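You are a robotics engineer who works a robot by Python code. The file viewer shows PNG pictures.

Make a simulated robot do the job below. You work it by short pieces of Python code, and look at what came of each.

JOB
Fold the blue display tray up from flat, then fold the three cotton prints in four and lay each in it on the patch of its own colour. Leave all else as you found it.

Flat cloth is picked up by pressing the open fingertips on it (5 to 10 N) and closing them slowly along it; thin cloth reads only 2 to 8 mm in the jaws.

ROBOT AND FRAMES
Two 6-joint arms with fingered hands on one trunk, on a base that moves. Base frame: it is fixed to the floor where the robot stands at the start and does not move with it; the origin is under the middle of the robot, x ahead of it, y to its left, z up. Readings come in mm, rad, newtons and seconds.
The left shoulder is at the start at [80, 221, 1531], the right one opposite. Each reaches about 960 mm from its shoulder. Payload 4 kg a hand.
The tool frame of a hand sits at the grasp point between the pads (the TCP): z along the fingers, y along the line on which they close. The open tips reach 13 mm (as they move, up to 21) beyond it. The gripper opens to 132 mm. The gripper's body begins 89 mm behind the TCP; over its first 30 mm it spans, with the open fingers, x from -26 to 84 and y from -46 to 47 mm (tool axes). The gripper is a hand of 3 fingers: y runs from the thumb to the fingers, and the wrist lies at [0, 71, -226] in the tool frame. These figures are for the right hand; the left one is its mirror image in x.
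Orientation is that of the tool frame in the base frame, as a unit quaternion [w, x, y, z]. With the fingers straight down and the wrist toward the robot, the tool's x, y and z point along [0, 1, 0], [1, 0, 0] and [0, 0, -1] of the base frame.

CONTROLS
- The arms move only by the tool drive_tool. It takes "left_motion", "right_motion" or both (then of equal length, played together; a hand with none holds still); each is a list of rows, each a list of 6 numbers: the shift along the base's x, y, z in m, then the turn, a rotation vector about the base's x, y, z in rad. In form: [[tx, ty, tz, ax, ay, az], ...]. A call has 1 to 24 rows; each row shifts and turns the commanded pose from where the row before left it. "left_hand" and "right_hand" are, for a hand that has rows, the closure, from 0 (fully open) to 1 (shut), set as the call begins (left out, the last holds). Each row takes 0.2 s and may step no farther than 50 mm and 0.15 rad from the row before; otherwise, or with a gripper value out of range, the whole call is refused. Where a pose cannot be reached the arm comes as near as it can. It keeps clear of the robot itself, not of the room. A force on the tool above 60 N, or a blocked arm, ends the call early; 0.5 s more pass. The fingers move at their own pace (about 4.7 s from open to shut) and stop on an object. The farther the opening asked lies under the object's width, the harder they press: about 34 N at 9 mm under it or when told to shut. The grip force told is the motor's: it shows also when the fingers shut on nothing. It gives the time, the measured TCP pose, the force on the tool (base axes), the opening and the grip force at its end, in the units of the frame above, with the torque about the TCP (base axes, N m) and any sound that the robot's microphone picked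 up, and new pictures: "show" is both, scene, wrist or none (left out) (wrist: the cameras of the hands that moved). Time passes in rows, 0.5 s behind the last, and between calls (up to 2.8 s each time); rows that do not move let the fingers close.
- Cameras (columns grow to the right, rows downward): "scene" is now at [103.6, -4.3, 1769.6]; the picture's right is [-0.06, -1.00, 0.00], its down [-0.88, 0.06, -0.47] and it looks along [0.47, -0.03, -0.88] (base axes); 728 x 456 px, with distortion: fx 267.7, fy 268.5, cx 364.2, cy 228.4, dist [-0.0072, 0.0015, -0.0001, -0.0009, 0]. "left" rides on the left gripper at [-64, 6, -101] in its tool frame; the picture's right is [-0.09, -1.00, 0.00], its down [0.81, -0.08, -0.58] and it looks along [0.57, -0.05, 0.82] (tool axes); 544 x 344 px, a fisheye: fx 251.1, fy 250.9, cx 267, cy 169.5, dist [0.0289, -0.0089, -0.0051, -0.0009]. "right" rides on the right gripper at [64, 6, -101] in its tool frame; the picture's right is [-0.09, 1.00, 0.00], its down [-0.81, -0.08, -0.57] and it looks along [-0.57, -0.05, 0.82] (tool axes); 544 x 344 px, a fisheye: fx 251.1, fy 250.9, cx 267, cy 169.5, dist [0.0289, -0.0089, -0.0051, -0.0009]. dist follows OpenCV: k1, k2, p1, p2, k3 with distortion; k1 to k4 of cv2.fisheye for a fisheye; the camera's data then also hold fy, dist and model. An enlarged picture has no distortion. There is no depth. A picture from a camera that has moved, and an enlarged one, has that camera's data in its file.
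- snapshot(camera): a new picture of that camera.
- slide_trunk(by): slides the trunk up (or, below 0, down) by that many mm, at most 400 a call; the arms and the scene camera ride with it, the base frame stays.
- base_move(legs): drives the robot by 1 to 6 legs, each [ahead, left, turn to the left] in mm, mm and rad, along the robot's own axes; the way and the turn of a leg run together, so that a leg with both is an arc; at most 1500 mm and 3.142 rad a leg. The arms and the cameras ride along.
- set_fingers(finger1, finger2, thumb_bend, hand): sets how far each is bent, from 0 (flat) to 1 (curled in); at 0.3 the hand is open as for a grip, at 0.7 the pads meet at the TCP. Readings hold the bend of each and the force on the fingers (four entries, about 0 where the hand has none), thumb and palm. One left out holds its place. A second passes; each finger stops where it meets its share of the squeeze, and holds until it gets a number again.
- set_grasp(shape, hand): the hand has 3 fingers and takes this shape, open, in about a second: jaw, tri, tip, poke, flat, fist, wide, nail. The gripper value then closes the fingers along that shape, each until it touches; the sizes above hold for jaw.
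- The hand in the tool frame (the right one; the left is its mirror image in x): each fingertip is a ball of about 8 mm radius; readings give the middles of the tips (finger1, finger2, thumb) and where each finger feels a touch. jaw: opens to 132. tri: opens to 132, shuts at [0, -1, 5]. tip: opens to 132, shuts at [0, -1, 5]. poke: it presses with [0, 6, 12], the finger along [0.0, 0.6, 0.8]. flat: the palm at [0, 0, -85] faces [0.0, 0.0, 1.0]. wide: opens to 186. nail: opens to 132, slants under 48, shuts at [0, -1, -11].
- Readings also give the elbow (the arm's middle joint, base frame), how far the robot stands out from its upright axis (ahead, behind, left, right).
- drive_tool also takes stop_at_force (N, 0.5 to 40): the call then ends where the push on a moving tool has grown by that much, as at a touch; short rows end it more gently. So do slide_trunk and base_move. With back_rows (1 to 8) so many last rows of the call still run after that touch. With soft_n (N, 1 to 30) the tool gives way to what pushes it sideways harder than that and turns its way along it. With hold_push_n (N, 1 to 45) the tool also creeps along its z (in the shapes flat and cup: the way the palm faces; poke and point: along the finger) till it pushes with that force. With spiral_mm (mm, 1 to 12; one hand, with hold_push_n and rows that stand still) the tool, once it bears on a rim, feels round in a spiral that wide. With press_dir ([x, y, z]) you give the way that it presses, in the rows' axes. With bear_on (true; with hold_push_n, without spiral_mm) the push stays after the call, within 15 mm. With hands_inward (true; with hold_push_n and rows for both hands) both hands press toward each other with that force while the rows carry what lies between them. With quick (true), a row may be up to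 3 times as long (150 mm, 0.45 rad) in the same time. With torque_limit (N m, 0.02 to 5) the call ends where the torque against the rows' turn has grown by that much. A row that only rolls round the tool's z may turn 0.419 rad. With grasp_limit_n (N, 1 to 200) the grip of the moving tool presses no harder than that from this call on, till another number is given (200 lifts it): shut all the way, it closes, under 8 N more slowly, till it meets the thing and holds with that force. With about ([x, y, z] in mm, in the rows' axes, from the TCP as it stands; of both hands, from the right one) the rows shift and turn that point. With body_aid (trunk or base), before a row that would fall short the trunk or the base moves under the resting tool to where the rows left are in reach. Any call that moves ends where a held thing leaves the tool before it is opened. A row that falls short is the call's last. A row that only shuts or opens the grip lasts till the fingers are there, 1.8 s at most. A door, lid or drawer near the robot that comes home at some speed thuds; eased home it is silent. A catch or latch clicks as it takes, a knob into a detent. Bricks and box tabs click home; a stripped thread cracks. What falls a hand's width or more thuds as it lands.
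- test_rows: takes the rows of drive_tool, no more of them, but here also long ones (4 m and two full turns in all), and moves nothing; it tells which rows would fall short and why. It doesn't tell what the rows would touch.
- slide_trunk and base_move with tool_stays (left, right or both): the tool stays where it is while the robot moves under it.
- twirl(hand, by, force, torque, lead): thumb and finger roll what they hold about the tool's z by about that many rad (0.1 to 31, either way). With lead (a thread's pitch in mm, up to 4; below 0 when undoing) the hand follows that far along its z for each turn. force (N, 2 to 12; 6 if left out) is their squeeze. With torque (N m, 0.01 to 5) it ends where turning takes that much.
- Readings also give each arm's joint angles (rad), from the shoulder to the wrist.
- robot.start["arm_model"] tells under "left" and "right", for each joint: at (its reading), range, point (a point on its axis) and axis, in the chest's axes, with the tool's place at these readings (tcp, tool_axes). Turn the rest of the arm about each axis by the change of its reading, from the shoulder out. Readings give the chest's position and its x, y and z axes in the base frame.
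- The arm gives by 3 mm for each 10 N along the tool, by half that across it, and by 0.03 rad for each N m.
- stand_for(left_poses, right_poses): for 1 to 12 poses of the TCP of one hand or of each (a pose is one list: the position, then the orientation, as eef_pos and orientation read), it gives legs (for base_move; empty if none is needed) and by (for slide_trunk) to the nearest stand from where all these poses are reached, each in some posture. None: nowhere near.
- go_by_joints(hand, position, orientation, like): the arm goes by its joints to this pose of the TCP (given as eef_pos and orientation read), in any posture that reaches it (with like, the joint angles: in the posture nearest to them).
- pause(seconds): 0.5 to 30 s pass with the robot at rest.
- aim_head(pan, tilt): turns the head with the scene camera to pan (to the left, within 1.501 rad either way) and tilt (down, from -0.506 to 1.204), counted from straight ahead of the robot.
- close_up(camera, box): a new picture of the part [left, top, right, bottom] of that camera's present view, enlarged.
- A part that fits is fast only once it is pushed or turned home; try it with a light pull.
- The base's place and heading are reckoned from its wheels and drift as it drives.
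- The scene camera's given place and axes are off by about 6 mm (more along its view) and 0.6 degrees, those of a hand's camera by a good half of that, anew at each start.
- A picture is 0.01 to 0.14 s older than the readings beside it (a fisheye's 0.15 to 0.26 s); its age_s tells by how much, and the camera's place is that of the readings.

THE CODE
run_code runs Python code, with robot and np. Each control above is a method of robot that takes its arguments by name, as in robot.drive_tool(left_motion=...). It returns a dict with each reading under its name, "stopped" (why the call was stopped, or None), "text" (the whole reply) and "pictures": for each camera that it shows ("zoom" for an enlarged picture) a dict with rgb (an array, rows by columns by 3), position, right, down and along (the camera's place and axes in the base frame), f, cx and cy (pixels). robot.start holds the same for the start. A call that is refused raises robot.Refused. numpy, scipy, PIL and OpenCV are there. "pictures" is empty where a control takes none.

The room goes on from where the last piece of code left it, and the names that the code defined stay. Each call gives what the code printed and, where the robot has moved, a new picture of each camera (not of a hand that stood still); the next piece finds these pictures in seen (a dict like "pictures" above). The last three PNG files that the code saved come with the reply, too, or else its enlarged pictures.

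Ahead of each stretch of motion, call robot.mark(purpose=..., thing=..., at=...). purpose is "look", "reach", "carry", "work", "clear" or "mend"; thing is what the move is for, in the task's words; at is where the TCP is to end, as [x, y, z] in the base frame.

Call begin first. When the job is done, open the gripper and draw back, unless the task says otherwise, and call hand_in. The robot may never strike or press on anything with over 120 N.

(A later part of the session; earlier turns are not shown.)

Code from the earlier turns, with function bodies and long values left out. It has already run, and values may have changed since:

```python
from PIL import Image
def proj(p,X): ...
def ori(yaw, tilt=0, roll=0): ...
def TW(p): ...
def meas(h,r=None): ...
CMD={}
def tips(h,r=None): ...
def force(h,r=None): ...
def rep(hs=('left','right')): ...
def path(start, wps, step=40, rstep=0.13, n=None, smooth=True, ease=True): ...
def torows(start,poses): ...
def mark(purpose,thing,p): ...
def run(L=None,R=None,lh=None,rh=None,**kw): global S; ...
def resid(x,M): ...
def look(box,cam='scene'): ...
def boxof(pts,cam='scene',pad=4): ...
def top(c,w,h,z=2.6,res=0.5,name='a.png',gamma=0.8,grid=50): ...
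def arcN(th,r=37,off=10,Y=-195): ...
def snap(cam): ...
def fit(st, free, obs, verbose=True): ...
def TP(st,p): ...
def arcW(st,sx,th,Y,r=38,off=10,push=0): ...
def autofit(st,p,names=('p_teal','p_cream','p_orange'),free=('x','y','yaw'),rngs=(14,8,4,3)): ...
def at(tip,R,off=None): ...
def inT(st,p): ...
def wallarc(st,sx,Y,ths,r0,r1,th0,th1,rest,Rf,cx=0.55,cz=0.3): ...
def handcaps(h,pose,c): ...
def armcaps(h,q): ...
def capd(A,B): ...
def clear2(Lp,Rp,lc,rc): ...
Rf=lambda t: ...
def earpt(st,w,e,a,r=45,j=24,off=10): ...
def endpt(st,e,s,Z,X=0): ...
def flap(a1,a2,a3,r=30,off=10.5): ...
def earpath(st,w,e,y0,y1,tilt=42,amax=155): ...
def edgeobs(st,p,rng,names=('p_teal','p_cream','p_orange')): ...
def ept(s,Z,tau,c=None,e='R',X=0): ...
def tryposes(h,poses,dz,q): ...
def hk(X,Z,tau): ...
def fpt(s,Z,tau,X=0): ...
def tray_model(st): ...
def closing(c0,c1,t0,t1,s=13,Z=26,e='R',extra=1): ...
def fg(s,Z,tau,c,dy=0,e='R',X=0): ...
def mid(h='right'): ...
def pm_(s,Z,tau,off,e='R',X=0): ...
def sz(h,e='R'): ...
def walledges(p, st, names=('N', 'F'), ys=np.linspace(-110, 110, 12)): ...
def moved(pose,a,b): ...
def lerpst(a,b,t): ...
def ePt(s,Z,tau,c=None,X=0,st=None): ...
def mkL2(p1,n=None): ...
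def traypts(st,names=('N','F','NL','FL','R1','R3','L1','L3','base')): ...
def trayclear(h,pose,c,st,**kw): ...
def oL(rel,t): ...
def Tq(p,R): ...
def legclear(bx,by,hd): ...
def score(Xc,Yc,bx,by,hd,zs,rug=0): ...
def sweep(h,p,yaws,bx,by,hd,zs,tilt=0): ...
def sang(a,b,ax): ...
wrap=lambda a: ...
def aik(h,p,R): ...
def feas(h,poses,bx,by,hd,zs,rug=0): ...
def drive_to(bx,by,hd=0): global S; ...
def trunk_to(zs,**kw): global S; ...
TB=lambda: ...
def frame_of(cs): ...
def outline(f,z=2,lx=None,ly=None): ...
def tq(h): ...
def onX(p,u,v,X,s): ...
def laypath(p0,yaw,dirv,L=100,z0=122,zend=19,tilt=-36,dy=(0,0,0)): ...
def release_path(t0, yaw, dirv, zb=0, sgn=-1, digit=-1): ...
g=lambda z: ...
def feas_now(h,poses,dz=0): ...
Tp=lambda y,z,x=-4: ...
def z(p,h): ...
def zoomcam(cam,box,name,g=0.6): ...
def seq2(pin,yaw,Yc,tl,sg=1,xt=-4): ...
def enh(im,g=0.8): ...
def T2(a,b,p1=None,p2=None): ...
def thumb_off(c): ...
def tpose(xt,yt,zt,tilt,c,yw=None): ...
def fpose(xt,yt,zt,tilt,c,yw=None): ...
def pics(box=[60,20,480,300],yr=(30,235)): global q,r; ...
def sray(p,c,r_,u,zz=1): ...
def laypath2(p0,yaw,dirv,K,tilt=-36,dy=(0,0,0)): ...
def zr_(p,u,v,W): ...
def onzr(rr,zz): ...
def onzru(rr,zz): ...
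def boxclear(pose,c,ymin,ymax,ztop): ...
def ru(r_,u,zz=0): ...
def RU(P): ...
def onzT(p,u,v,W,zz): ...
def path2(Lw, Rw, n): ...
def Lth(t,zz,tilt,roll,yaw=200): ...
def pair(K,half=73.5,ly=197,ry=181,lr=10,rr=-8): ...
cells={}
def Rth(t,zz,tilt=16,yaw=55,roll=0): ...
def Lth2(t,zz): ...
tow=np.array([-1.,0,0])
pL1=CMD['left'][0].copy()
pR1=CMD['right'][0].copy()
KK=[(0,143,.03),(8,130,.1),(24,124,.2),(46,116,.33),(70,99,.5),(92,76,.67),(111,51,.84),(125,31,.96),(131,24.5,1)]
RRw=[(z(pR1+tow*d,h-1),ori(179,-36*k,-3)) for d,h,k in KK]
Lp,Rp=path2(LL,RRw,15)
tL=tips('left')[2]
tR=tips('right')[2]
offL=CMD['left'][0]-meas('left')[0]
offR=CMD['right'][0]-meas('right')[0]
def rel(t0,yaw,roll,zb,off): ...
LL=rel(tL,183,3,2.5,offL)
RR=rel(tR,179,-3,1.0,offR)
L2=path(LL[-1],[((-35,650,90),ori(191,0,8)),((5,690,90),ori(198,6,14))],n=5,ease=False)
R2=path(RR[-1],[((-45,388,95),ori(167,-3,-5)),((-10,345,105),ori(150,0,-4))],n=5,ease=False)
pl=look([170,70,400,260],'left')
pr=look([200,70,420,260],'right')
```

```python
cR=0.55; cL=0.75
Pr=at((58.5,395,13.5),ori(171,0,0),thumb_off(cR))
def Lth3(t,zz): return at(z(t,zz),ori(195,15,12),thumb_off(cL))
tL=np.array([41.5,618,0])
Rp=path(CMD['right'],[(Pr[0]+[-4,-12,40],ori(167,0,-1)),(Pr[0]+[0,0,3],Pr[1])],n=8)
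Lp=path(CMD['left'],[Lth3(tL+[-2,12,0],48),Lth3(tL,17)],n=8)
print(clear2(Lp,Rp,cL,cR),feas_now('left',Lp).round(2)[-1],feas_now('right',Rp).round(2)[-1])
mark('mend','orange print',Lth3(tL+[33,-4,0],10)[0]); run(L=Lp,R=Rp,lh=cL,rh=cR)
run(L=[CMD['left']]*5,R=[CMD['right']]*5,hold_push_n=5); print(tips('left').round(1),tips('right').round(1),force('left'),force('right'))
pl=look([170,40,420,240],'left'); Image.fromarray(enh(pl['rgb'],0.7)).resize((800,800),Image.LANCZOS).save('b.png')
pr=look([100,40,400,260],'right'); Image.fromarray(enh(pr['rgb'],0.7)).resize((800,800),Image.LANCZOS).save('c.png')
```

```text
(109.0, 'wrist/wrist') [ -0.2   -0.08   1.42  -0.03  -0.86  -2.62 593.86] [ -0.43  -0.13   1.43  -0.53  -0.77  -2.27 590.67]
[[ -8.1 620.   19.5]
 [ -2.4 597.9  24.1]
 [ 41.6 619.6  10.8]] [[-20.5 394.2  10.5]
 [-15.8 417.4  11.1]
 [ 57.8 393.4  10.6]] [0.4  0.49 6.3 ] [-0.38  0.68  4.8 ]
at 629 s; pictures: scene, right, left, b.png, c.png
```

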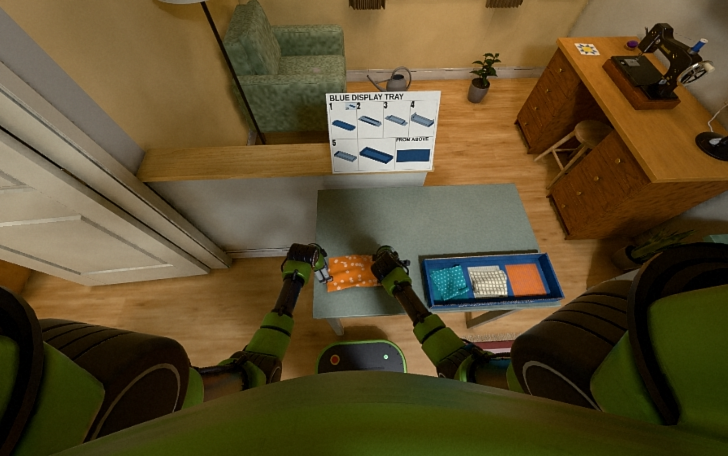

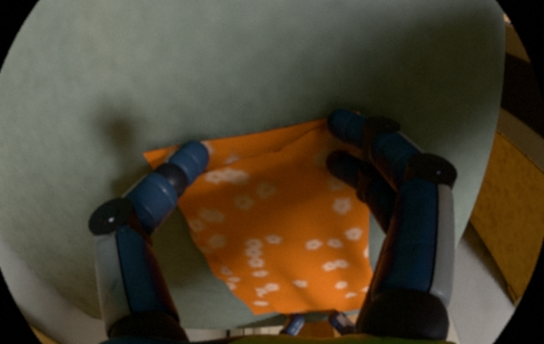

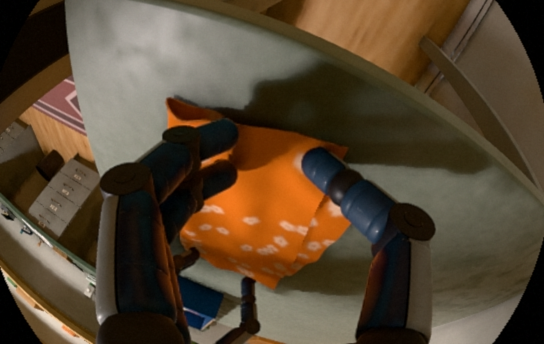

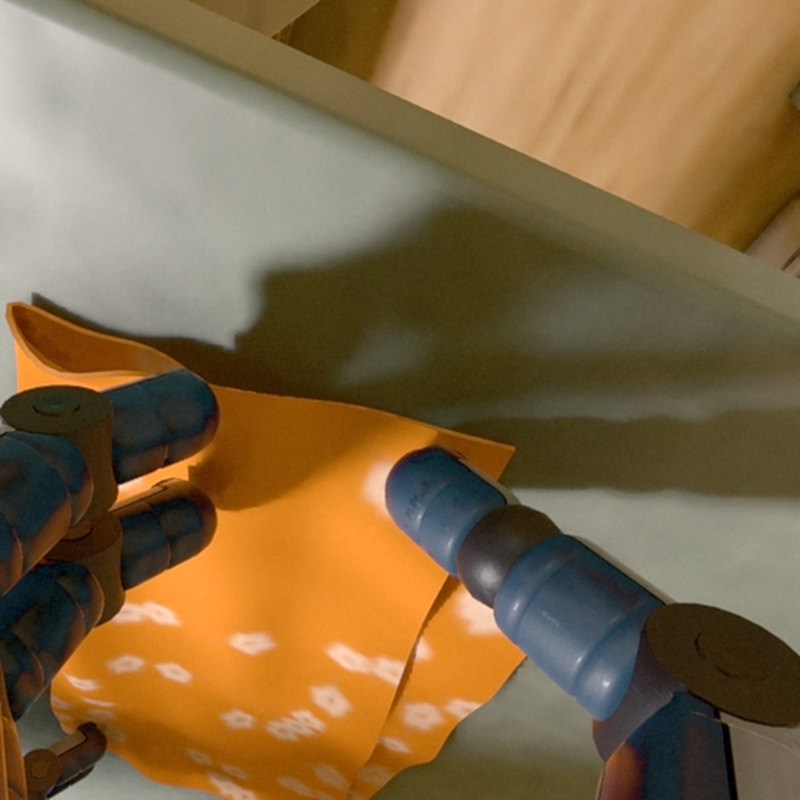

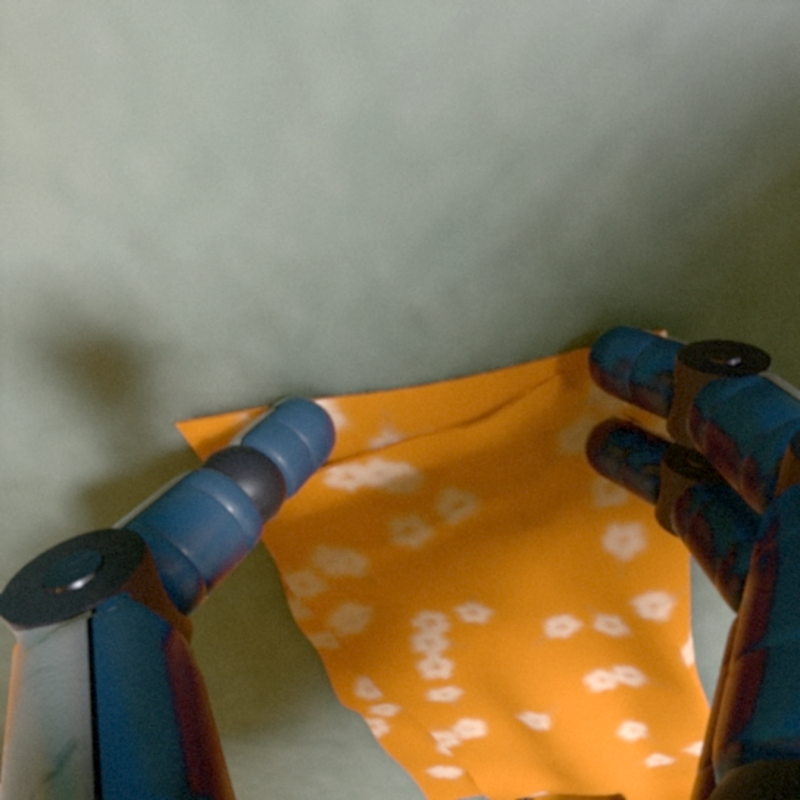

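```python
p1,R1=CMD['left']; p0,R0=CMD['right']
ss=[0,0.08,0.22,0.38,0.54,0.7,0.84,0.95,1]
run(L=[(p1+np.array([37,-6,0.5])*s,R1) for s in ss],R=[(p0-[0,0,1.5],R0)]*len(ss)); rep(); print(tips('left')[2].round(1))
ps=top((35,508),320,200,z=3,res=0.28,name='a.png')
pl=look([170,40,420,240],'left'); Image.fromarray(enh(pl['rgb'],0.7)).resize((800,800),Image.LANCZOS).save('b.png')
pr=look([100,40,400,260],'right'); Image.fromarray(enh(pr['rgb'],0.7)).resize((800,800),Image.LANCZOS).save('c.png')
```

```text
t 631.6 stopped: None
  left p [ 53.  608.5  21.3] cmd-p [ 2.6  0.5 -0.1] drot [-0.0, -0.003, 0.0] F [-2.5 -0.9  5. ] open 33.4 grip 0.1 ff [0.0, 0.1, 0.0, 0.0, 4.4, 0.0] q [-0.2   0.02  1.31 -0.03 -0.84 -2.62]
  right p [ 19.5 400.2  15.5] cmd-p [-0.  -0.3 -1.2] drot [-0.002, -0.001, -0.003] F [-0.6 -0.6  8.5] open 59.0 grip 0.1 ff [0.0, 0.0, 0.0, 0.0, 0.1, 0.0] q [-0.43 -0.13  1.43 -0.53 -0.76 -2.27]
[ 77.4 612.7  11. ]
at 632 s; pictures: scene, left, a.png, b.png, c.png
```

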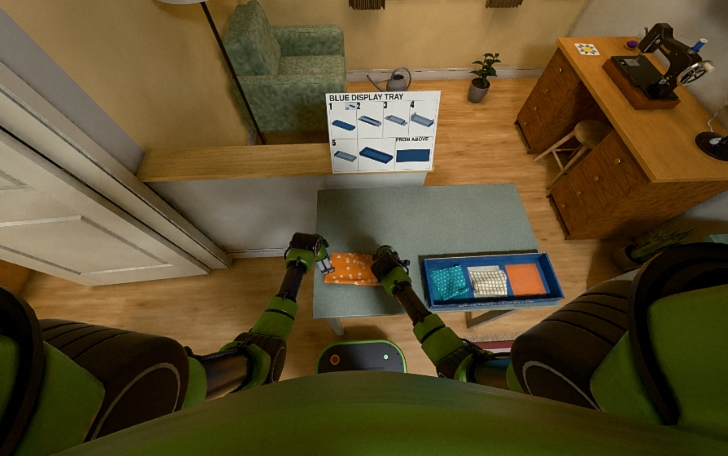

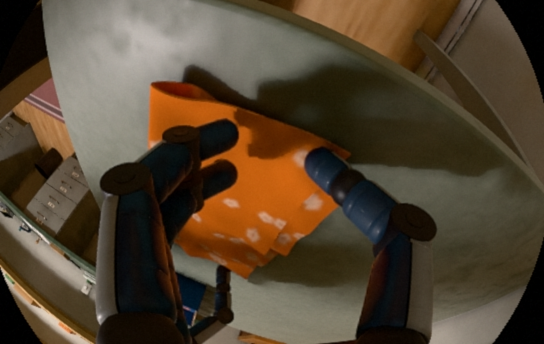

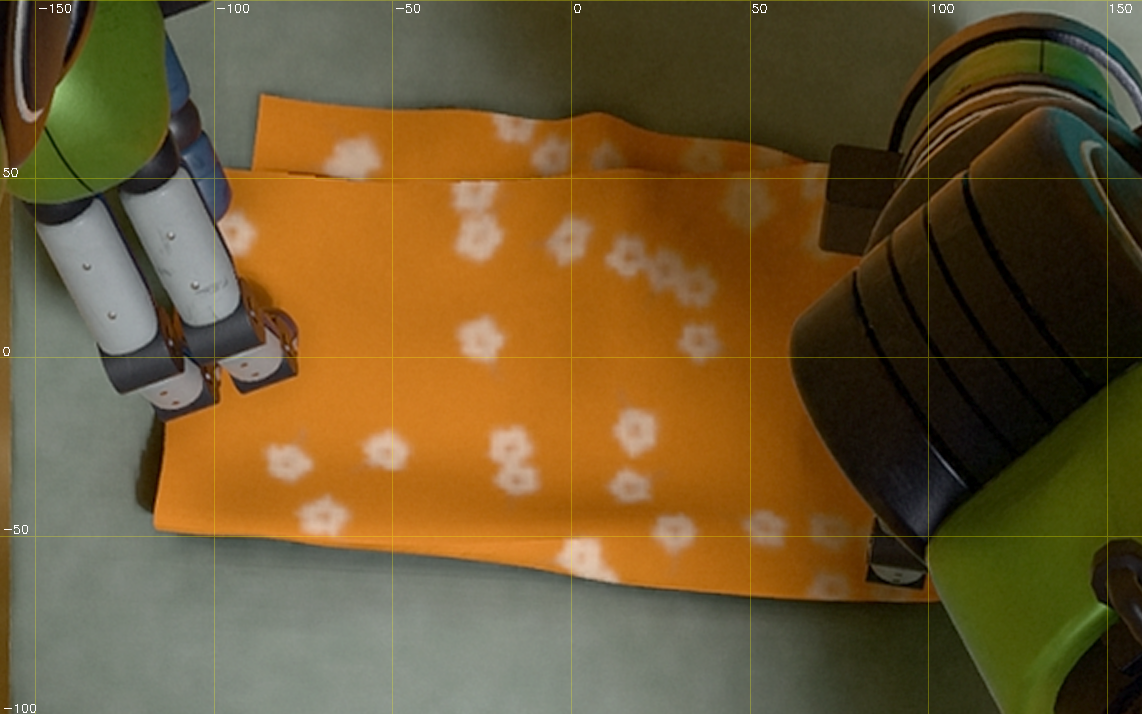

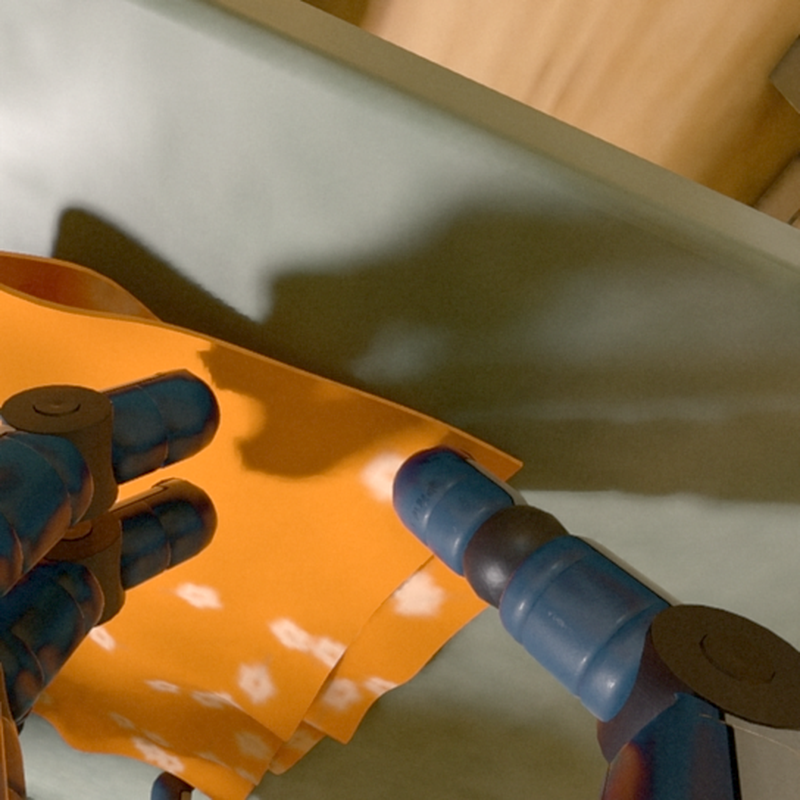

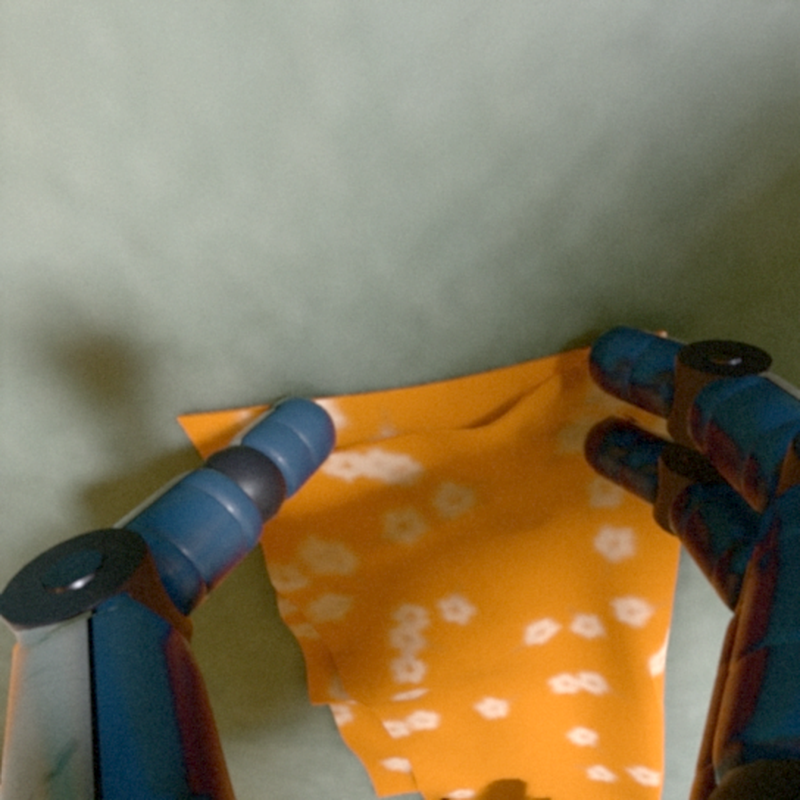

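```python
p0,R0=CMD['right']
Rp=path(CMD['right'],[(p0+[0,0,22],R0),((45,375,85),ori(150,0,-4)),((75,350,105),ori(132,5,-4))],step=30)
mark('clear','orange print',Rp[-1][0]); run(R=Rp,rh=0.6); rep()
ps=top((45,508),320,200,z=3,res=0.28,name='a.png')
pl=look([120,40,400,300],'left'); Image.fromarray(enh(pl['rgb'],0.7)).resize((900,900),Image.LANCZOS).save('b.png')
pr=look([260,70,500,300],'right'); Image.fromarray(enh(pr['rgb'],0.7)).resize((900,900),Image.LANCZOS).save('c.png')
```

```text
STOPPED stopped in row 3 (right hand): the held thing left the tool; the commanded pose is now the measured one
t 633.5 stopped: stopped in row 3 (right hand): the held thing left the tool; the commanded pose is now the measured one
  left p [ 54.7 608.5  22.5] cmd-p [ 0.9  0.5 -1.3] drot [-0.002, -0.004, 0.001] F [-1.  -1.   1.3] open 34.3 grip 0.1 ff [0.0, 0.0, 0.0, 0.1, 1.3, 0.1] q [-0.2   0.01  1.31 -0.03 -0.84 -2.62]
  right p [ 26.7 391.7  59.4] cmd-p [0. 0. 0.] drot [0.0, 0.0, 0.0] F [0.1 0.5 0.1] open 52.1 grip 0.0 ff [0.0, 0.0, 0.1, 0.0, 0.0, 0.0] q [-0.41 -0.16  1.59 -0.54 -0.93 -2.18]
Traceback (most recent call last):
  File "code326", line 3, in <module>
    mark('clear','orange print',Rp[-1][0]); run(R=Rp,rh=0.6); rep()
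                                            ~~~^^^^^^^^^^^^^
  File "code13", line 39, in run
    if 'stop_at_force' not in kw: rep(); raise Halt('stopped')
                                         ^^^^^^^^^^^^^^^^^^^^^
Halt: stopped
at 634 s; pictures: scene, right
```

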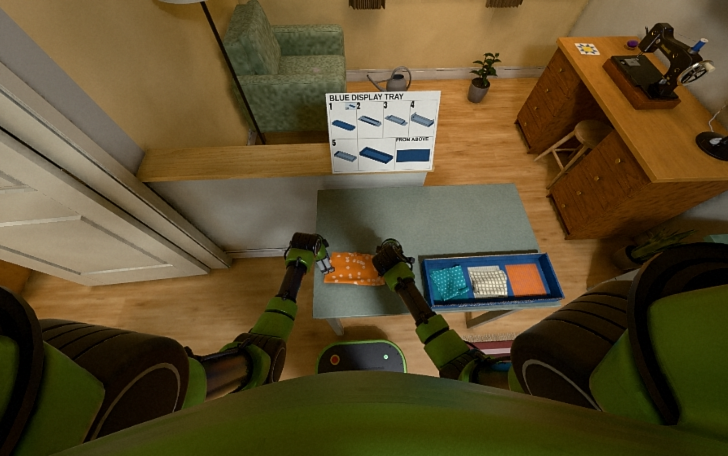

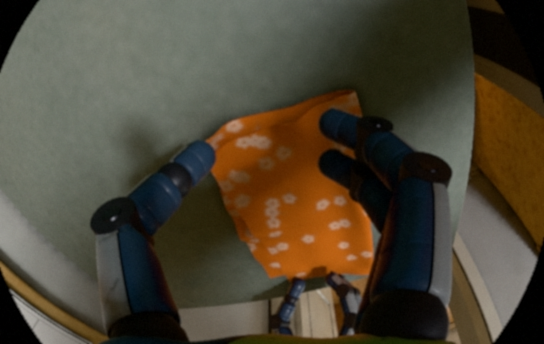

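```python
Rp=path(CMD['right'],[((50,372,88),ori(148,0,-4)),((75,350,105),ori(132,5,-4))],step=30)
run(R=Rp); rep()
ps=top((45,508),320,200,z=3,res=0.28,name='a.png')
pl=look([120,40,400,300],'left'); Image.fromarray(enh(pl['rgb'],0.7)).resize((900,900),Image.LANCZOS).save('b.png')
pr=look([260,70,500,300],'right'); Image.fromarray(enh(pr['rgb'],0.7)).resize((900,900),Image.LANCZOS).save('c.png')
```

```text
t 635.4 stopped: None
  left p [ 54.4 608.5  22.2] cmd-p [ 1.2  0.5 -1. ] drot [-0.002, -0.004, 0.001] F [ 0.2 -0.7 -0.7] open 33.8 grip 0.1 ff [0.0, 0.0, 0.1, 0.0, 0.0, 0.0] q [-0.2   0.01  1.31 -0.03 -0.84 -2.62]
  right p [ 73.8 350.4 104.9] cmd-p [ 1.2 -0.4  0.1] drot [0.002, 0.005, -0.004] F [-0.2  0.9 -0.3] open 52.1 grip 0.0 ff [0.0, 0.1, 0.1, 0.1, 0.1, 0.0] q [-0.26 -0.04  1.61 -0.54 -1.25 -1.94]
at 635 s; pictures: scene, right, a.png, b.png, c.png
```

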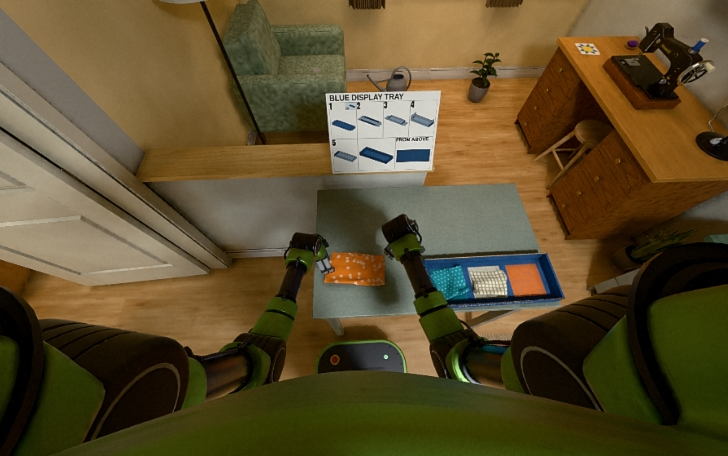

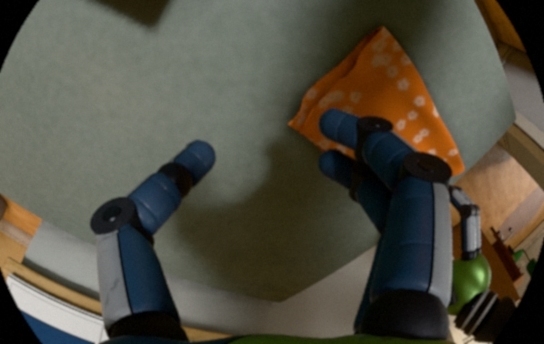

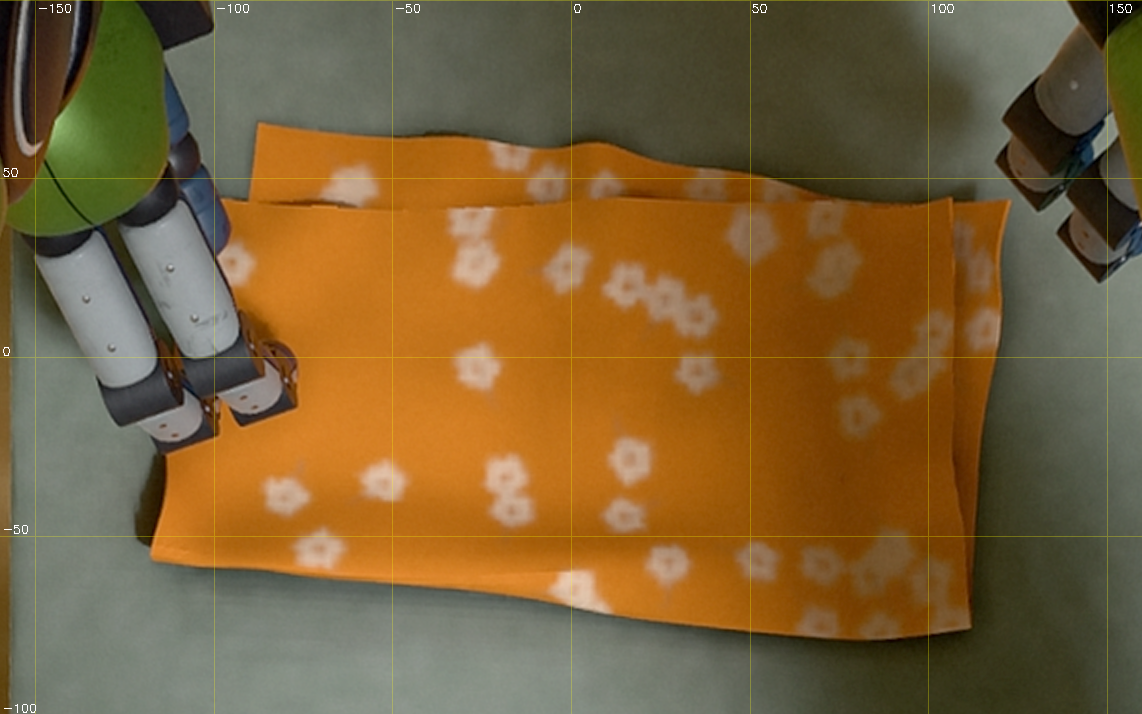

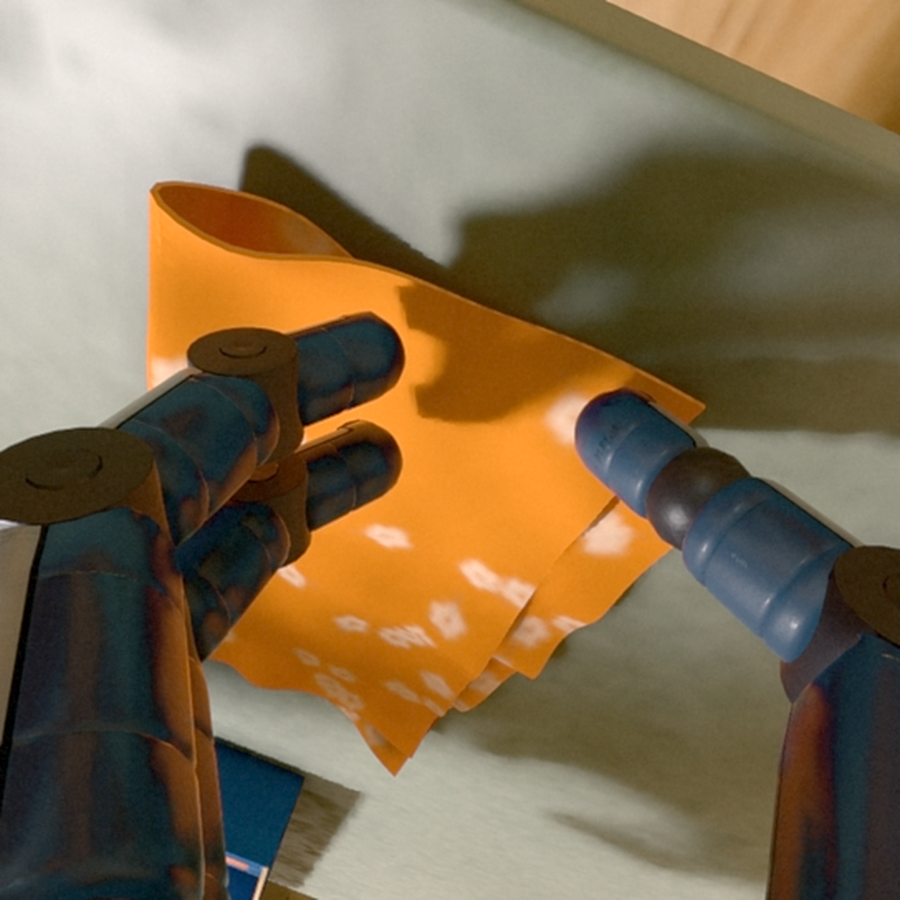

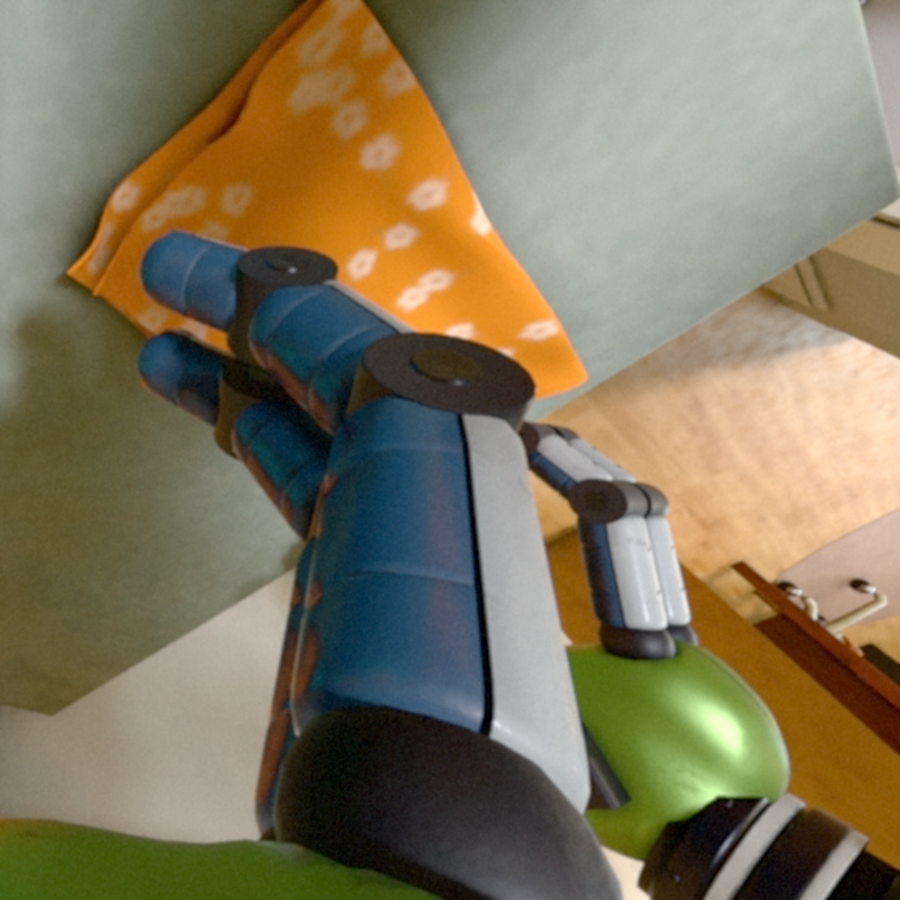

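```python
import inspect
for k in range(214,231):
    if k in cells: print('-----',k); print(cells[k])
top((45,508),320,200,z=3,res=0.33,name='a.png')
p=snap('scene'); Image.fromarray(p['rgb']).resize((1456,912)).save('b.png')
```

```text
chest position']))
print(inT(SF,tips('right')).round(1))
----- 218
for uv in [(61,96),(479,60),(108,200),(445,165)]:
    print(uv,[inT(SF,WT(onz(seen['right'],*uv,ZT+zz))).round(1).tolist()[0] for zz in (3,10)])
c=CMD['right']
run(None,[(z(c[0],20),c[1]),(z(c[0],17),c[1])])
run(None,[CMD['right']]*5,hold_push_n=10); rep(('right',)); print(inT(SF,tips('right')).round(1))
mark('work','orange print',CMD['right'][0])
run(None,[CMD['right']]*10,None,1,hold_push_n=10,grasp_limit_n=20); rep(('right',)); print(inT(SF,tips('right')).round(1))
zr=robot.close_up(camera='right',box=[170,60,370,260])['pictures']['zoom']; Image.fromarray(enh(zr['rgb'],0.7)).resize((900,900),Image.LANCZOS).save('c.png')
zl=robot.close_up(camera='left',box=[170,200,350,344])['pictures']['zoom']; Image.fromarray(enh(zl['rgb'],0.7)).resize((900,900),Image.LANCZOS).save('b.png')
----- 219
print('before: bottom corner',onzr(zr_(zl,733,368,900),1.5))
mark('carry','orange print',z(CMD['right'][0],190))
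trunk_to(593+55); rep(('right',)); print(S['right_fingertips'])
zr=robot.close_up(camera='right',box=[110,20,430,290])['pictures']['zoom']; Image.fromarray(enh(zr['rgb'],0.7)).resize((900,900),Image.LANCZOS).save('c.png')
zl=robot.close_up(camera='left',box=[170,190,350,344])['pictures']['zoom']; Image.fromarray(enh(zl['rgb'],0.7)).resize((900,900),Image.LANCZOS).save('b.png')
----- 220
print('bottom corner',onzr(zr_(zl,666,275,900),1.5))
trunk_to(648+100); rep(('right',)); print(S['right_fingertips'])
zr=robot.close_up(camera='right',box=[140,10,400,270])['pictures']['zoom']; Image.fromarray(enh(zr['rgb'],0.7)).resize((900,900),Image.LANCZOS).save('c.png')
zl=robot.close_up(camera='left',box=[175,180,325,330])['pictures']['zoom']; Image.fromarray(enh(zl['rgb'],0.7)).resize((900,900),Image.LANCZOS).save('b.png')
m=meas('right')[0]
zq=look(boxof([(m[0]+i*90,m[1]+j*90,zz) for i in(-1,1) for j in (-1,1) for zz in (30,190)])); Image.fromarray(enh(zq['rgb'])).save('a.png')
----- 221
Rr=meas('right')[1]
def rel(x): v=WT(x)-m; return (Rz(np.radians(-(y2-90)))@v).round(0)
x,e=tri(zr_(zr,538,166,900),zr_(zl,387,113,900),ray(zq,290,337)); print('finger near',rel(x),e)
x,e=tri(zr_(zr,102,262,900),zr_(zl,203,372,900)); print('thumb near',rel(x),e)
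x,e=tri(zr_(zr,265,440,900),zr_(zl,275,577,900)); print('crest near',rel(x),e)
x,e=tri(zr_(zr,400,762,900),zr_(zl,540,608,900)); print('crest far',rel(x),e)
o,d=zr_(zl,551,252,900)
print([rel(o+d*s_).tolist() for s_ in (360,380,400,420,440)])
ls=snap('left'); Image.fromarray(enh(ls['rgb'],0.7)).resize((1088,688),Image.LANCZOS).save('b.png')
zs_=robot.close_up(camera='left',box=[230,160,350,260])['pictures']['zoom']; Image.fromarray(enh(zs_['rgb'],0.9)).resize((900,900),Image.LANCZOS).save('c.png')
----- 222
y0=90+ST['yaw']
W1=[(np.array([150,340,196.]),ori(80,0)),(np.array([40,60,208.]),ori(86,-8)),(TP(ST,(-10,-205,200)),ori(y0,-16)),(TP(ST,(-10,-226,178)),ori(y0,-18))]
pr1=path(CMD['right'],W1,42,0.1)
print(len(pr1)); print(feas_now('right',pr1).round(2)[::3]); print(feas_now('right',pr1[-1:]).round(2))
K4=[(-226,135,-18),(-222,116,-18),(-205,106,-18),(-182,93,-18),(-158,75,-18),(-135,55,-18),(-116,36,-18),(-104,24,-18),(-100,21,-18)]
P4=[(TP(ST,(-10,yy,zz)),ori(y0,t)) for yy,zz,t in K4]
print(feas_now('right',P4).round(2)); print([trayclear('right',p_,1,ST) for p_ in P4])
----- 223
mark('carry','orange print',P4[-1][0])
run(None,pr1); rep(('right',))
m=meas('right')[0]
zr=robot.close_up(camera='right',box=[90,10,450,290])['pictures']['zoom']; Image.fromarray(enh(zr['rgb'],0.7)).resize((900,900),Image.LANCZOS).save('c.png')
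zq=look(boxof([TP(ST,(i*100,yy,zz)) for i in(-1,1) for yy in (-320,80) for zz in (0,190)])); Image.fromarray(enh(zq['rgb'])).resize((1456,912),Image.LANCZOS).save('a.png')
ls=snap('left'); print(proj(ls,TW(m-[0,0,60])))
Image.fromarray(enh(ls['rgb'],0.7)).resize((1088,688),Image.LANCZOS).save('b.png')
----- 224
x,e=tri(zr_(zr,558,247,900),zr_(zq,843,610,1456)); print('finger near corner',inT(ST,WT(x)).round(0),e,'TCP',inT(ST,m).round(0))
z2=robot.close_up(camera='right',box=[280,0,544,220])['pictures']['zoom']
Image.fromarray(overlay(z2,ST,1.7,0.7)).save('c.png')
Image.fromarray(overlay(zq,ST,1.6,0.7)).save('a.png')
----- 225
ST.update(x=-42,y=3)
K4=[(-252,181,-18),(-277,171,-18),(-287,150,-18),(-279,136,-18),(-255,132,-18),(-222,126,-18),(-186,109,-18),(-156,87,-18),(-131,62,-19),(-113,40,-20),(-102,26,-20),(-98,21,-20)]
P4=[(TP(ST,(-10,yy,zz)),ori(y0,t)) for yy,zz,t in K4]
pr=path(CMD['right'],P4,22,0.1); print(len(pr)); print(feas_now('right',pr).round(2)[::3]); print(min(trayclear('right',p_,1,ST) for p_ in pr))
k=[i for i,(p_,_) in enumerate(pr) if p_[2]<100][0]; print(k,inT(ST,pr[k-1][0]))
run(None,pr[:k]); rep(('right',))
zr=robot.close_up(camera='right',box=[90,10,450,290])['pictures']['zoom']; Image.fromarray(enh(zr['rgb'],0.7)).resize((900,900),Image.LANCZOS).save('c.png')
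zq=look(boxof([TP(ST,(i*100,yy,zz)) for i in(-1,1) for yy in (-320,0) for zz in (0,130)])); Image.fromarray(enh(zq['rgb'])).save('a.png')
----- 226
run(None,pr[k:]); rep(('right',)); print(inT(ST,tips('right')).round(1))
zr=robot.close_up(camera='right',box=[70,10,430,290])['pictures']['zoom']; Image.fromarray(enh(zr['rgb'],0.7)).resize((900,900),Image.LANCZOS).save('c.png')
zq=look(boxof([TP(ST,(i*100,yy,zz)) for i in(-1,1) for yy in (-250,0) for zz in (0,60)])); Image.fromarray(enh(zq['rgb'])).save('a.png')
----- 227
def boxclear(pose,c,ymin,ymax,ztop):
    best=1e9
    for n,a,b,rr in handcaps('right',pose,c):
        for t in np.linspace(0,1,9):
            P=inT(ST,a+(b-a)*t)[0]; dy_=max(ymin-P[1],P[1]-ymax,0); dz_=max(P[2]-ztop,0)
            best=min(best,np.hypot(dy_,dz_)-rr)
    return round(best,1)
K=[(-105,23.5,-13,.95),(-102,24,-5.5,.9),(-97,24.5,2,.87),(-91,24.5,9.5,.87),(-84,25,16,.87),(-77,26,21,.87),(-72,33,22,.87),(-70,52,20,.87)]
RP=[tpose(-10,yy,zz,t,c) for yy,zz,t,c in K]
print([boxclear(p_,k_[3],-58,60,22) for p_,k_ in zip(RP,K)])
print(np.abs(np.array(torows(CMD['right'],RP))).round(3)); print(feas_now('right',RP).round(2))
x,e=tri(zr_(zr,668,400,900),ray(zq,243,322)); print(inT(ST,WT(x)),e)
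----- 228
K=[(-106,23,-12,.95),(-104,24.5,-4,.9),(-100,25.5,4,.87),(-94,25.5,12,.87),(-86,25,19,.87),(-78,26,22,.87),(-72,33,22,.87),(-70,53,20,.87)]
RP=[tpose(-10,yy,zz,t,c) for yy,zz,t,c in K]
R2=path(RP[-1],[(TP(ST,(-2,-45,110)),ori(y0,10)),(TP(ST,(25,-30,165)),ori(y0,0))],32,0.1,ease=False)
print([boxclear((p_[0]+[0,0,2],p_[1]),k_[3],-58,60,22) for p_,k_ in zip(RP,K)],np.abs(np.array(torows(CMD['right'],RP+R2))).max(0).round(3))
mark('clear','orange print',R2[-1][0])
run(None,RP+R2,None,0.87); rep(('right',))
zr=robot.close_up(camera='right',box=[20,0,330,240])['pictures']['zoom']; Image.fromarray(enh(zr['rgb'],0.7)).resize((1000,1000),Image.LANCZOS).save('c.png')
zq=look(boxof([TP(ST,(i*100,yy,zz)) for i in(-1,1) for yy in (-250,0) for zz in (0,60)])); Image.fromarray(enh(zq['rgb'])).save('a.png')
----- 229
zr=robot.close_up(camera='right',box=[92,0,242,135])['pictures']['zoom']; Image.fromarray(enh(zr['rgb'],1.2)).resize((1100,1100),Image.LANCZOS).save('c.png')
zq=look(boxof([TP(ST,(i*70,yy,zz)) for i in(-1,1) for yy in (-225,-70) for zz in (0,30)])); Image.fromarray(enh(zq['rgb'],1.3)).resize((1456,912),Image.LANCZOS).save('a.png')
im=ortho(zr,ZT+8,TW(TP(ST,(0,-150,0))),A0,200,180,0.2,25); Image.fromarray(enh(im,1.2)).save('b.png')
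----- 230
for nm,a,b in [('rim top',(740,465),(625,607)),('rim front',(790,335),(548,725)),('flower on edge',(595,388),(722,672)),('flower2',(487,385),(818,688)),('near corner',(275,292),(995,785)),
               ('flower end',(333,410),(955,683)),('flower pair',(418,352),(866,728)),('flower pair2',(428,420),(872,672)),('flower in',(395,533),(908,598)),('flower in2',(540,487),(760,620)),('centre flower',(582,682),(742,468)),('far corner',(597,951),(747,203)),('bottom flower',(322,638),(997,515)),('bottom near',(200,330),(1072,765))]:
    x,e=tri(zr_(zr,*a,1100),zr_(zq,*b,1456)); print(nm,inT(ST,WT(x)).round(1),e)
at 635 s; pictures: a.png, b.png
```

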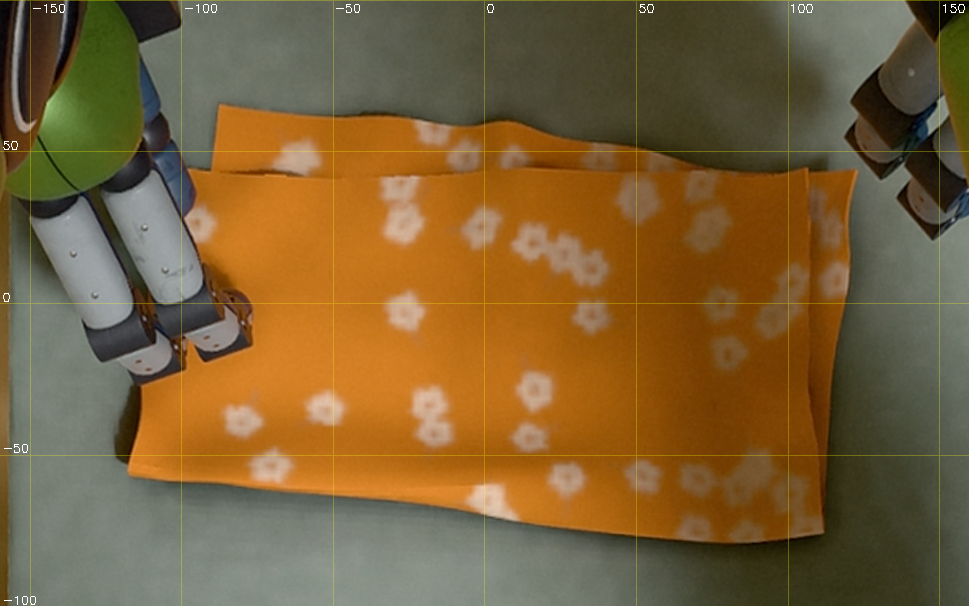

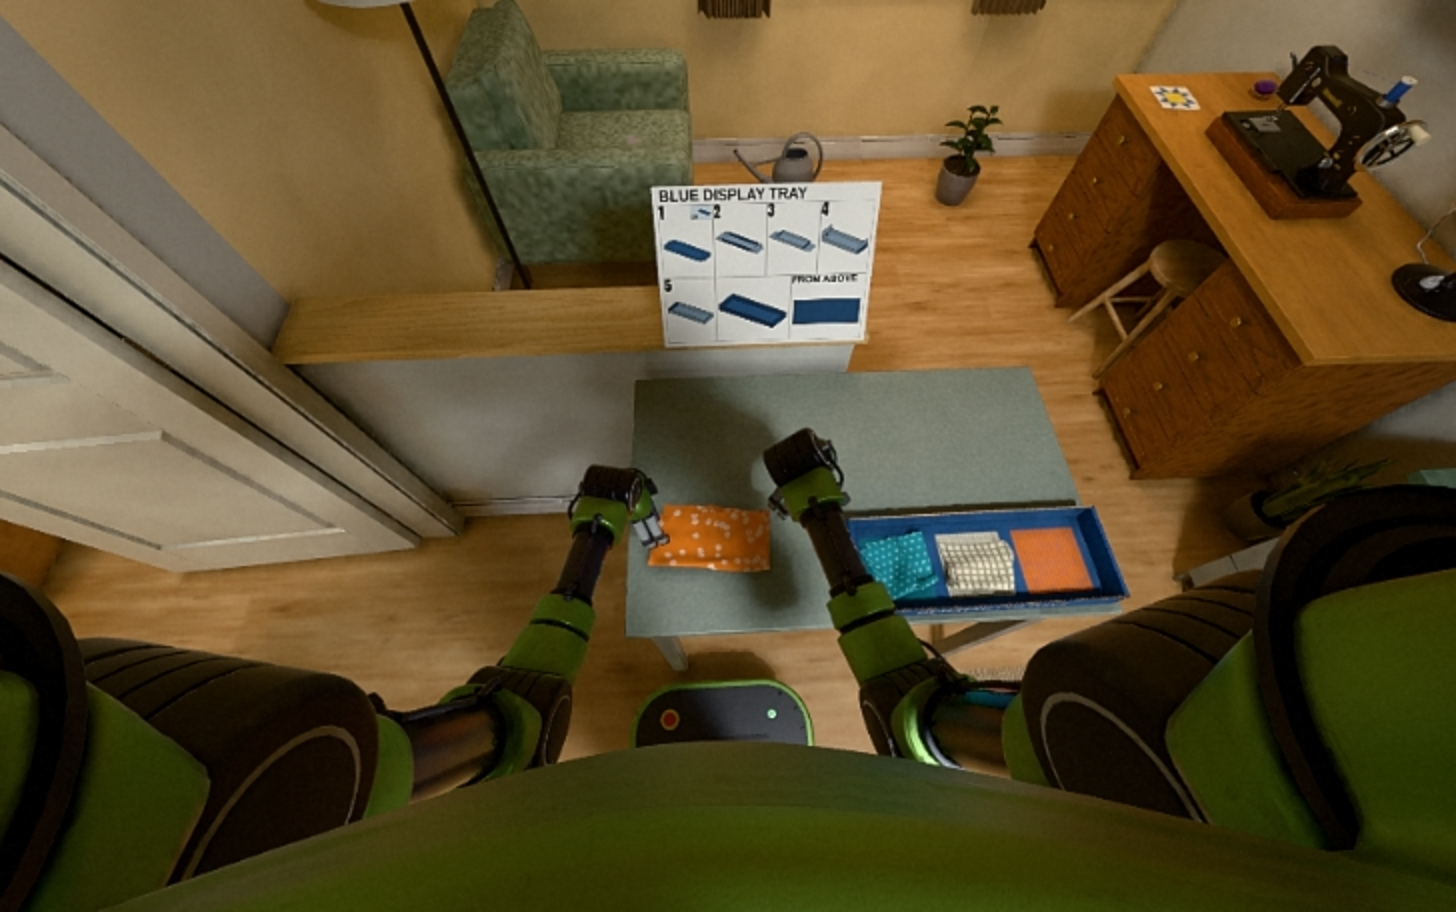

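```python
for k in (287,288,289,290):
    print('-----',k); print(cells[k])
pl=snap('left'); pr_=snap('right')
Image.fromarray(enh(pl['rgb'],0.8)).resize((1088,688),Image.LANCZOS).save('a.png')
Image.fromarray(enh(pr_['rgb'],0.8)).resize((1088,688),Image.LANCZOS).save('b.png')
zq=look(boxof([(x,y,zz) for x in (-45,20) for y in (490,635) for zz in (0,25)])); Image.fromarray(enh(zq['rgb'],1.0)).resize((1456,912),Image.LANCZOS).save('c.png')
print(proj(pl,TW((-15,620,15))),proj(pr_,TW((-15,620,15))))
```

```text
----- 287
run(L=Lp[15:],R=Rp[15:]); rep()
pl=look([100,0,460,280],'left'); Image.fromarray(enh(pl['rgb'],0.7)).resize((900,900),Image.LANCZOS).save('b.png')
pr=look([150,20,440,280],'right'); Image.fromarray(enh(pr['rgb'],0.7)).resize((900,900),Image.LANCZOS).save('c.png')
ps=top((90,470),340,300,z=2,res=0.35,name='a.png')

----- 288
pR,RR_=CMD['right']; pL,RL_=CMD['left']
Rq=[(pR+[0,3,-5],ori(172,0,-12)),(pR+[0,3,-9],ori(170,0,-16)),(pR+[1,1,-9],ori(168,0,-18)),(pR+[3,-3,-8],ori(166,0,-18))]
Rq+=path(Rq[-1],[(pR+[12,-18,2],ori(164,0,-18)),(pR+[15,-45,45],ori(162,0,-16)),((170,270,130),ori(160,0,-10))],step=30)
print(feas_now('right',Rq).round(2)[[1,5,-1]])
mark('clear','orange print',Rq[-1][0]); run(R=Rq,rh=0.78); rep()
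pl=look([180,20,400,240],'left'); Image.fromarray(enh(pl['rgb'],0.7)).resize((800,800),Image.LANCZOS).save('b.png')
pr=look([200,60,440,260],'right'); Image.fromarray(enh(pr['rgb'],0.7)).resize((900,900),Image.LANCZOS).save('c.png')
ps=top((110,450),340,300,z=2,res=0.35,name='a.png')

----- 289
pL,RL_=CMD['left']
Lq=path(CMD['left'],[(pL+[-2,0,10],ori(208,-16,10)),(pL+[-5,-2,12],ori(213,-32,10))],n=6)
print(feas_now('left',Lq).round(2)[-1],clear2(Lq,[CMD['right']],1,0.78))
mark('clear','orange print',(60,660,140)); run(L=Lq)
p1=Lq[-1][0]; R1=Lq[-1][1]
Lq=[(p1,R1)]*2+path(CMD['left'],[(p1+[-12,-4,22],ori(213,-30,10)),((125,530,115),ori(205,-15,10)),((60,665,140),ori(195,0,8))],step=38)
print(feas_now('left',Lq).round(2)[-1]); run(L=Lq,lh=0.78); rep()
pl=look([150,60,440,260],'left'); Image.fromarray(enh(pl['rgb'],0.7)).resize((900,900),Image.LANCZOS).save('b.png')
ps=top((110,450),340,300,z=2,res=0.33,name='a.png')

----- 290
import linecache
cells={}
for i in range(1,400):
    L_=linecache.getlines('code%d'%i)
    if L_: cells[i]=''.join(L_)
print(len(cells),max(cells))
for i,c in cells.items():
    if 'mark(' in c and ('teal' in c or 'orange' in c or 'cream' in c) and i<250:
        ms=[ln.strip()[:110] for ln in c.split('\n') if 'mark(' in ln]
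        print(i,ms)

[[156.18  87.78]] [[462.15 164.41]]
at 635 s; pictures: a.png, b.png, c.png
```

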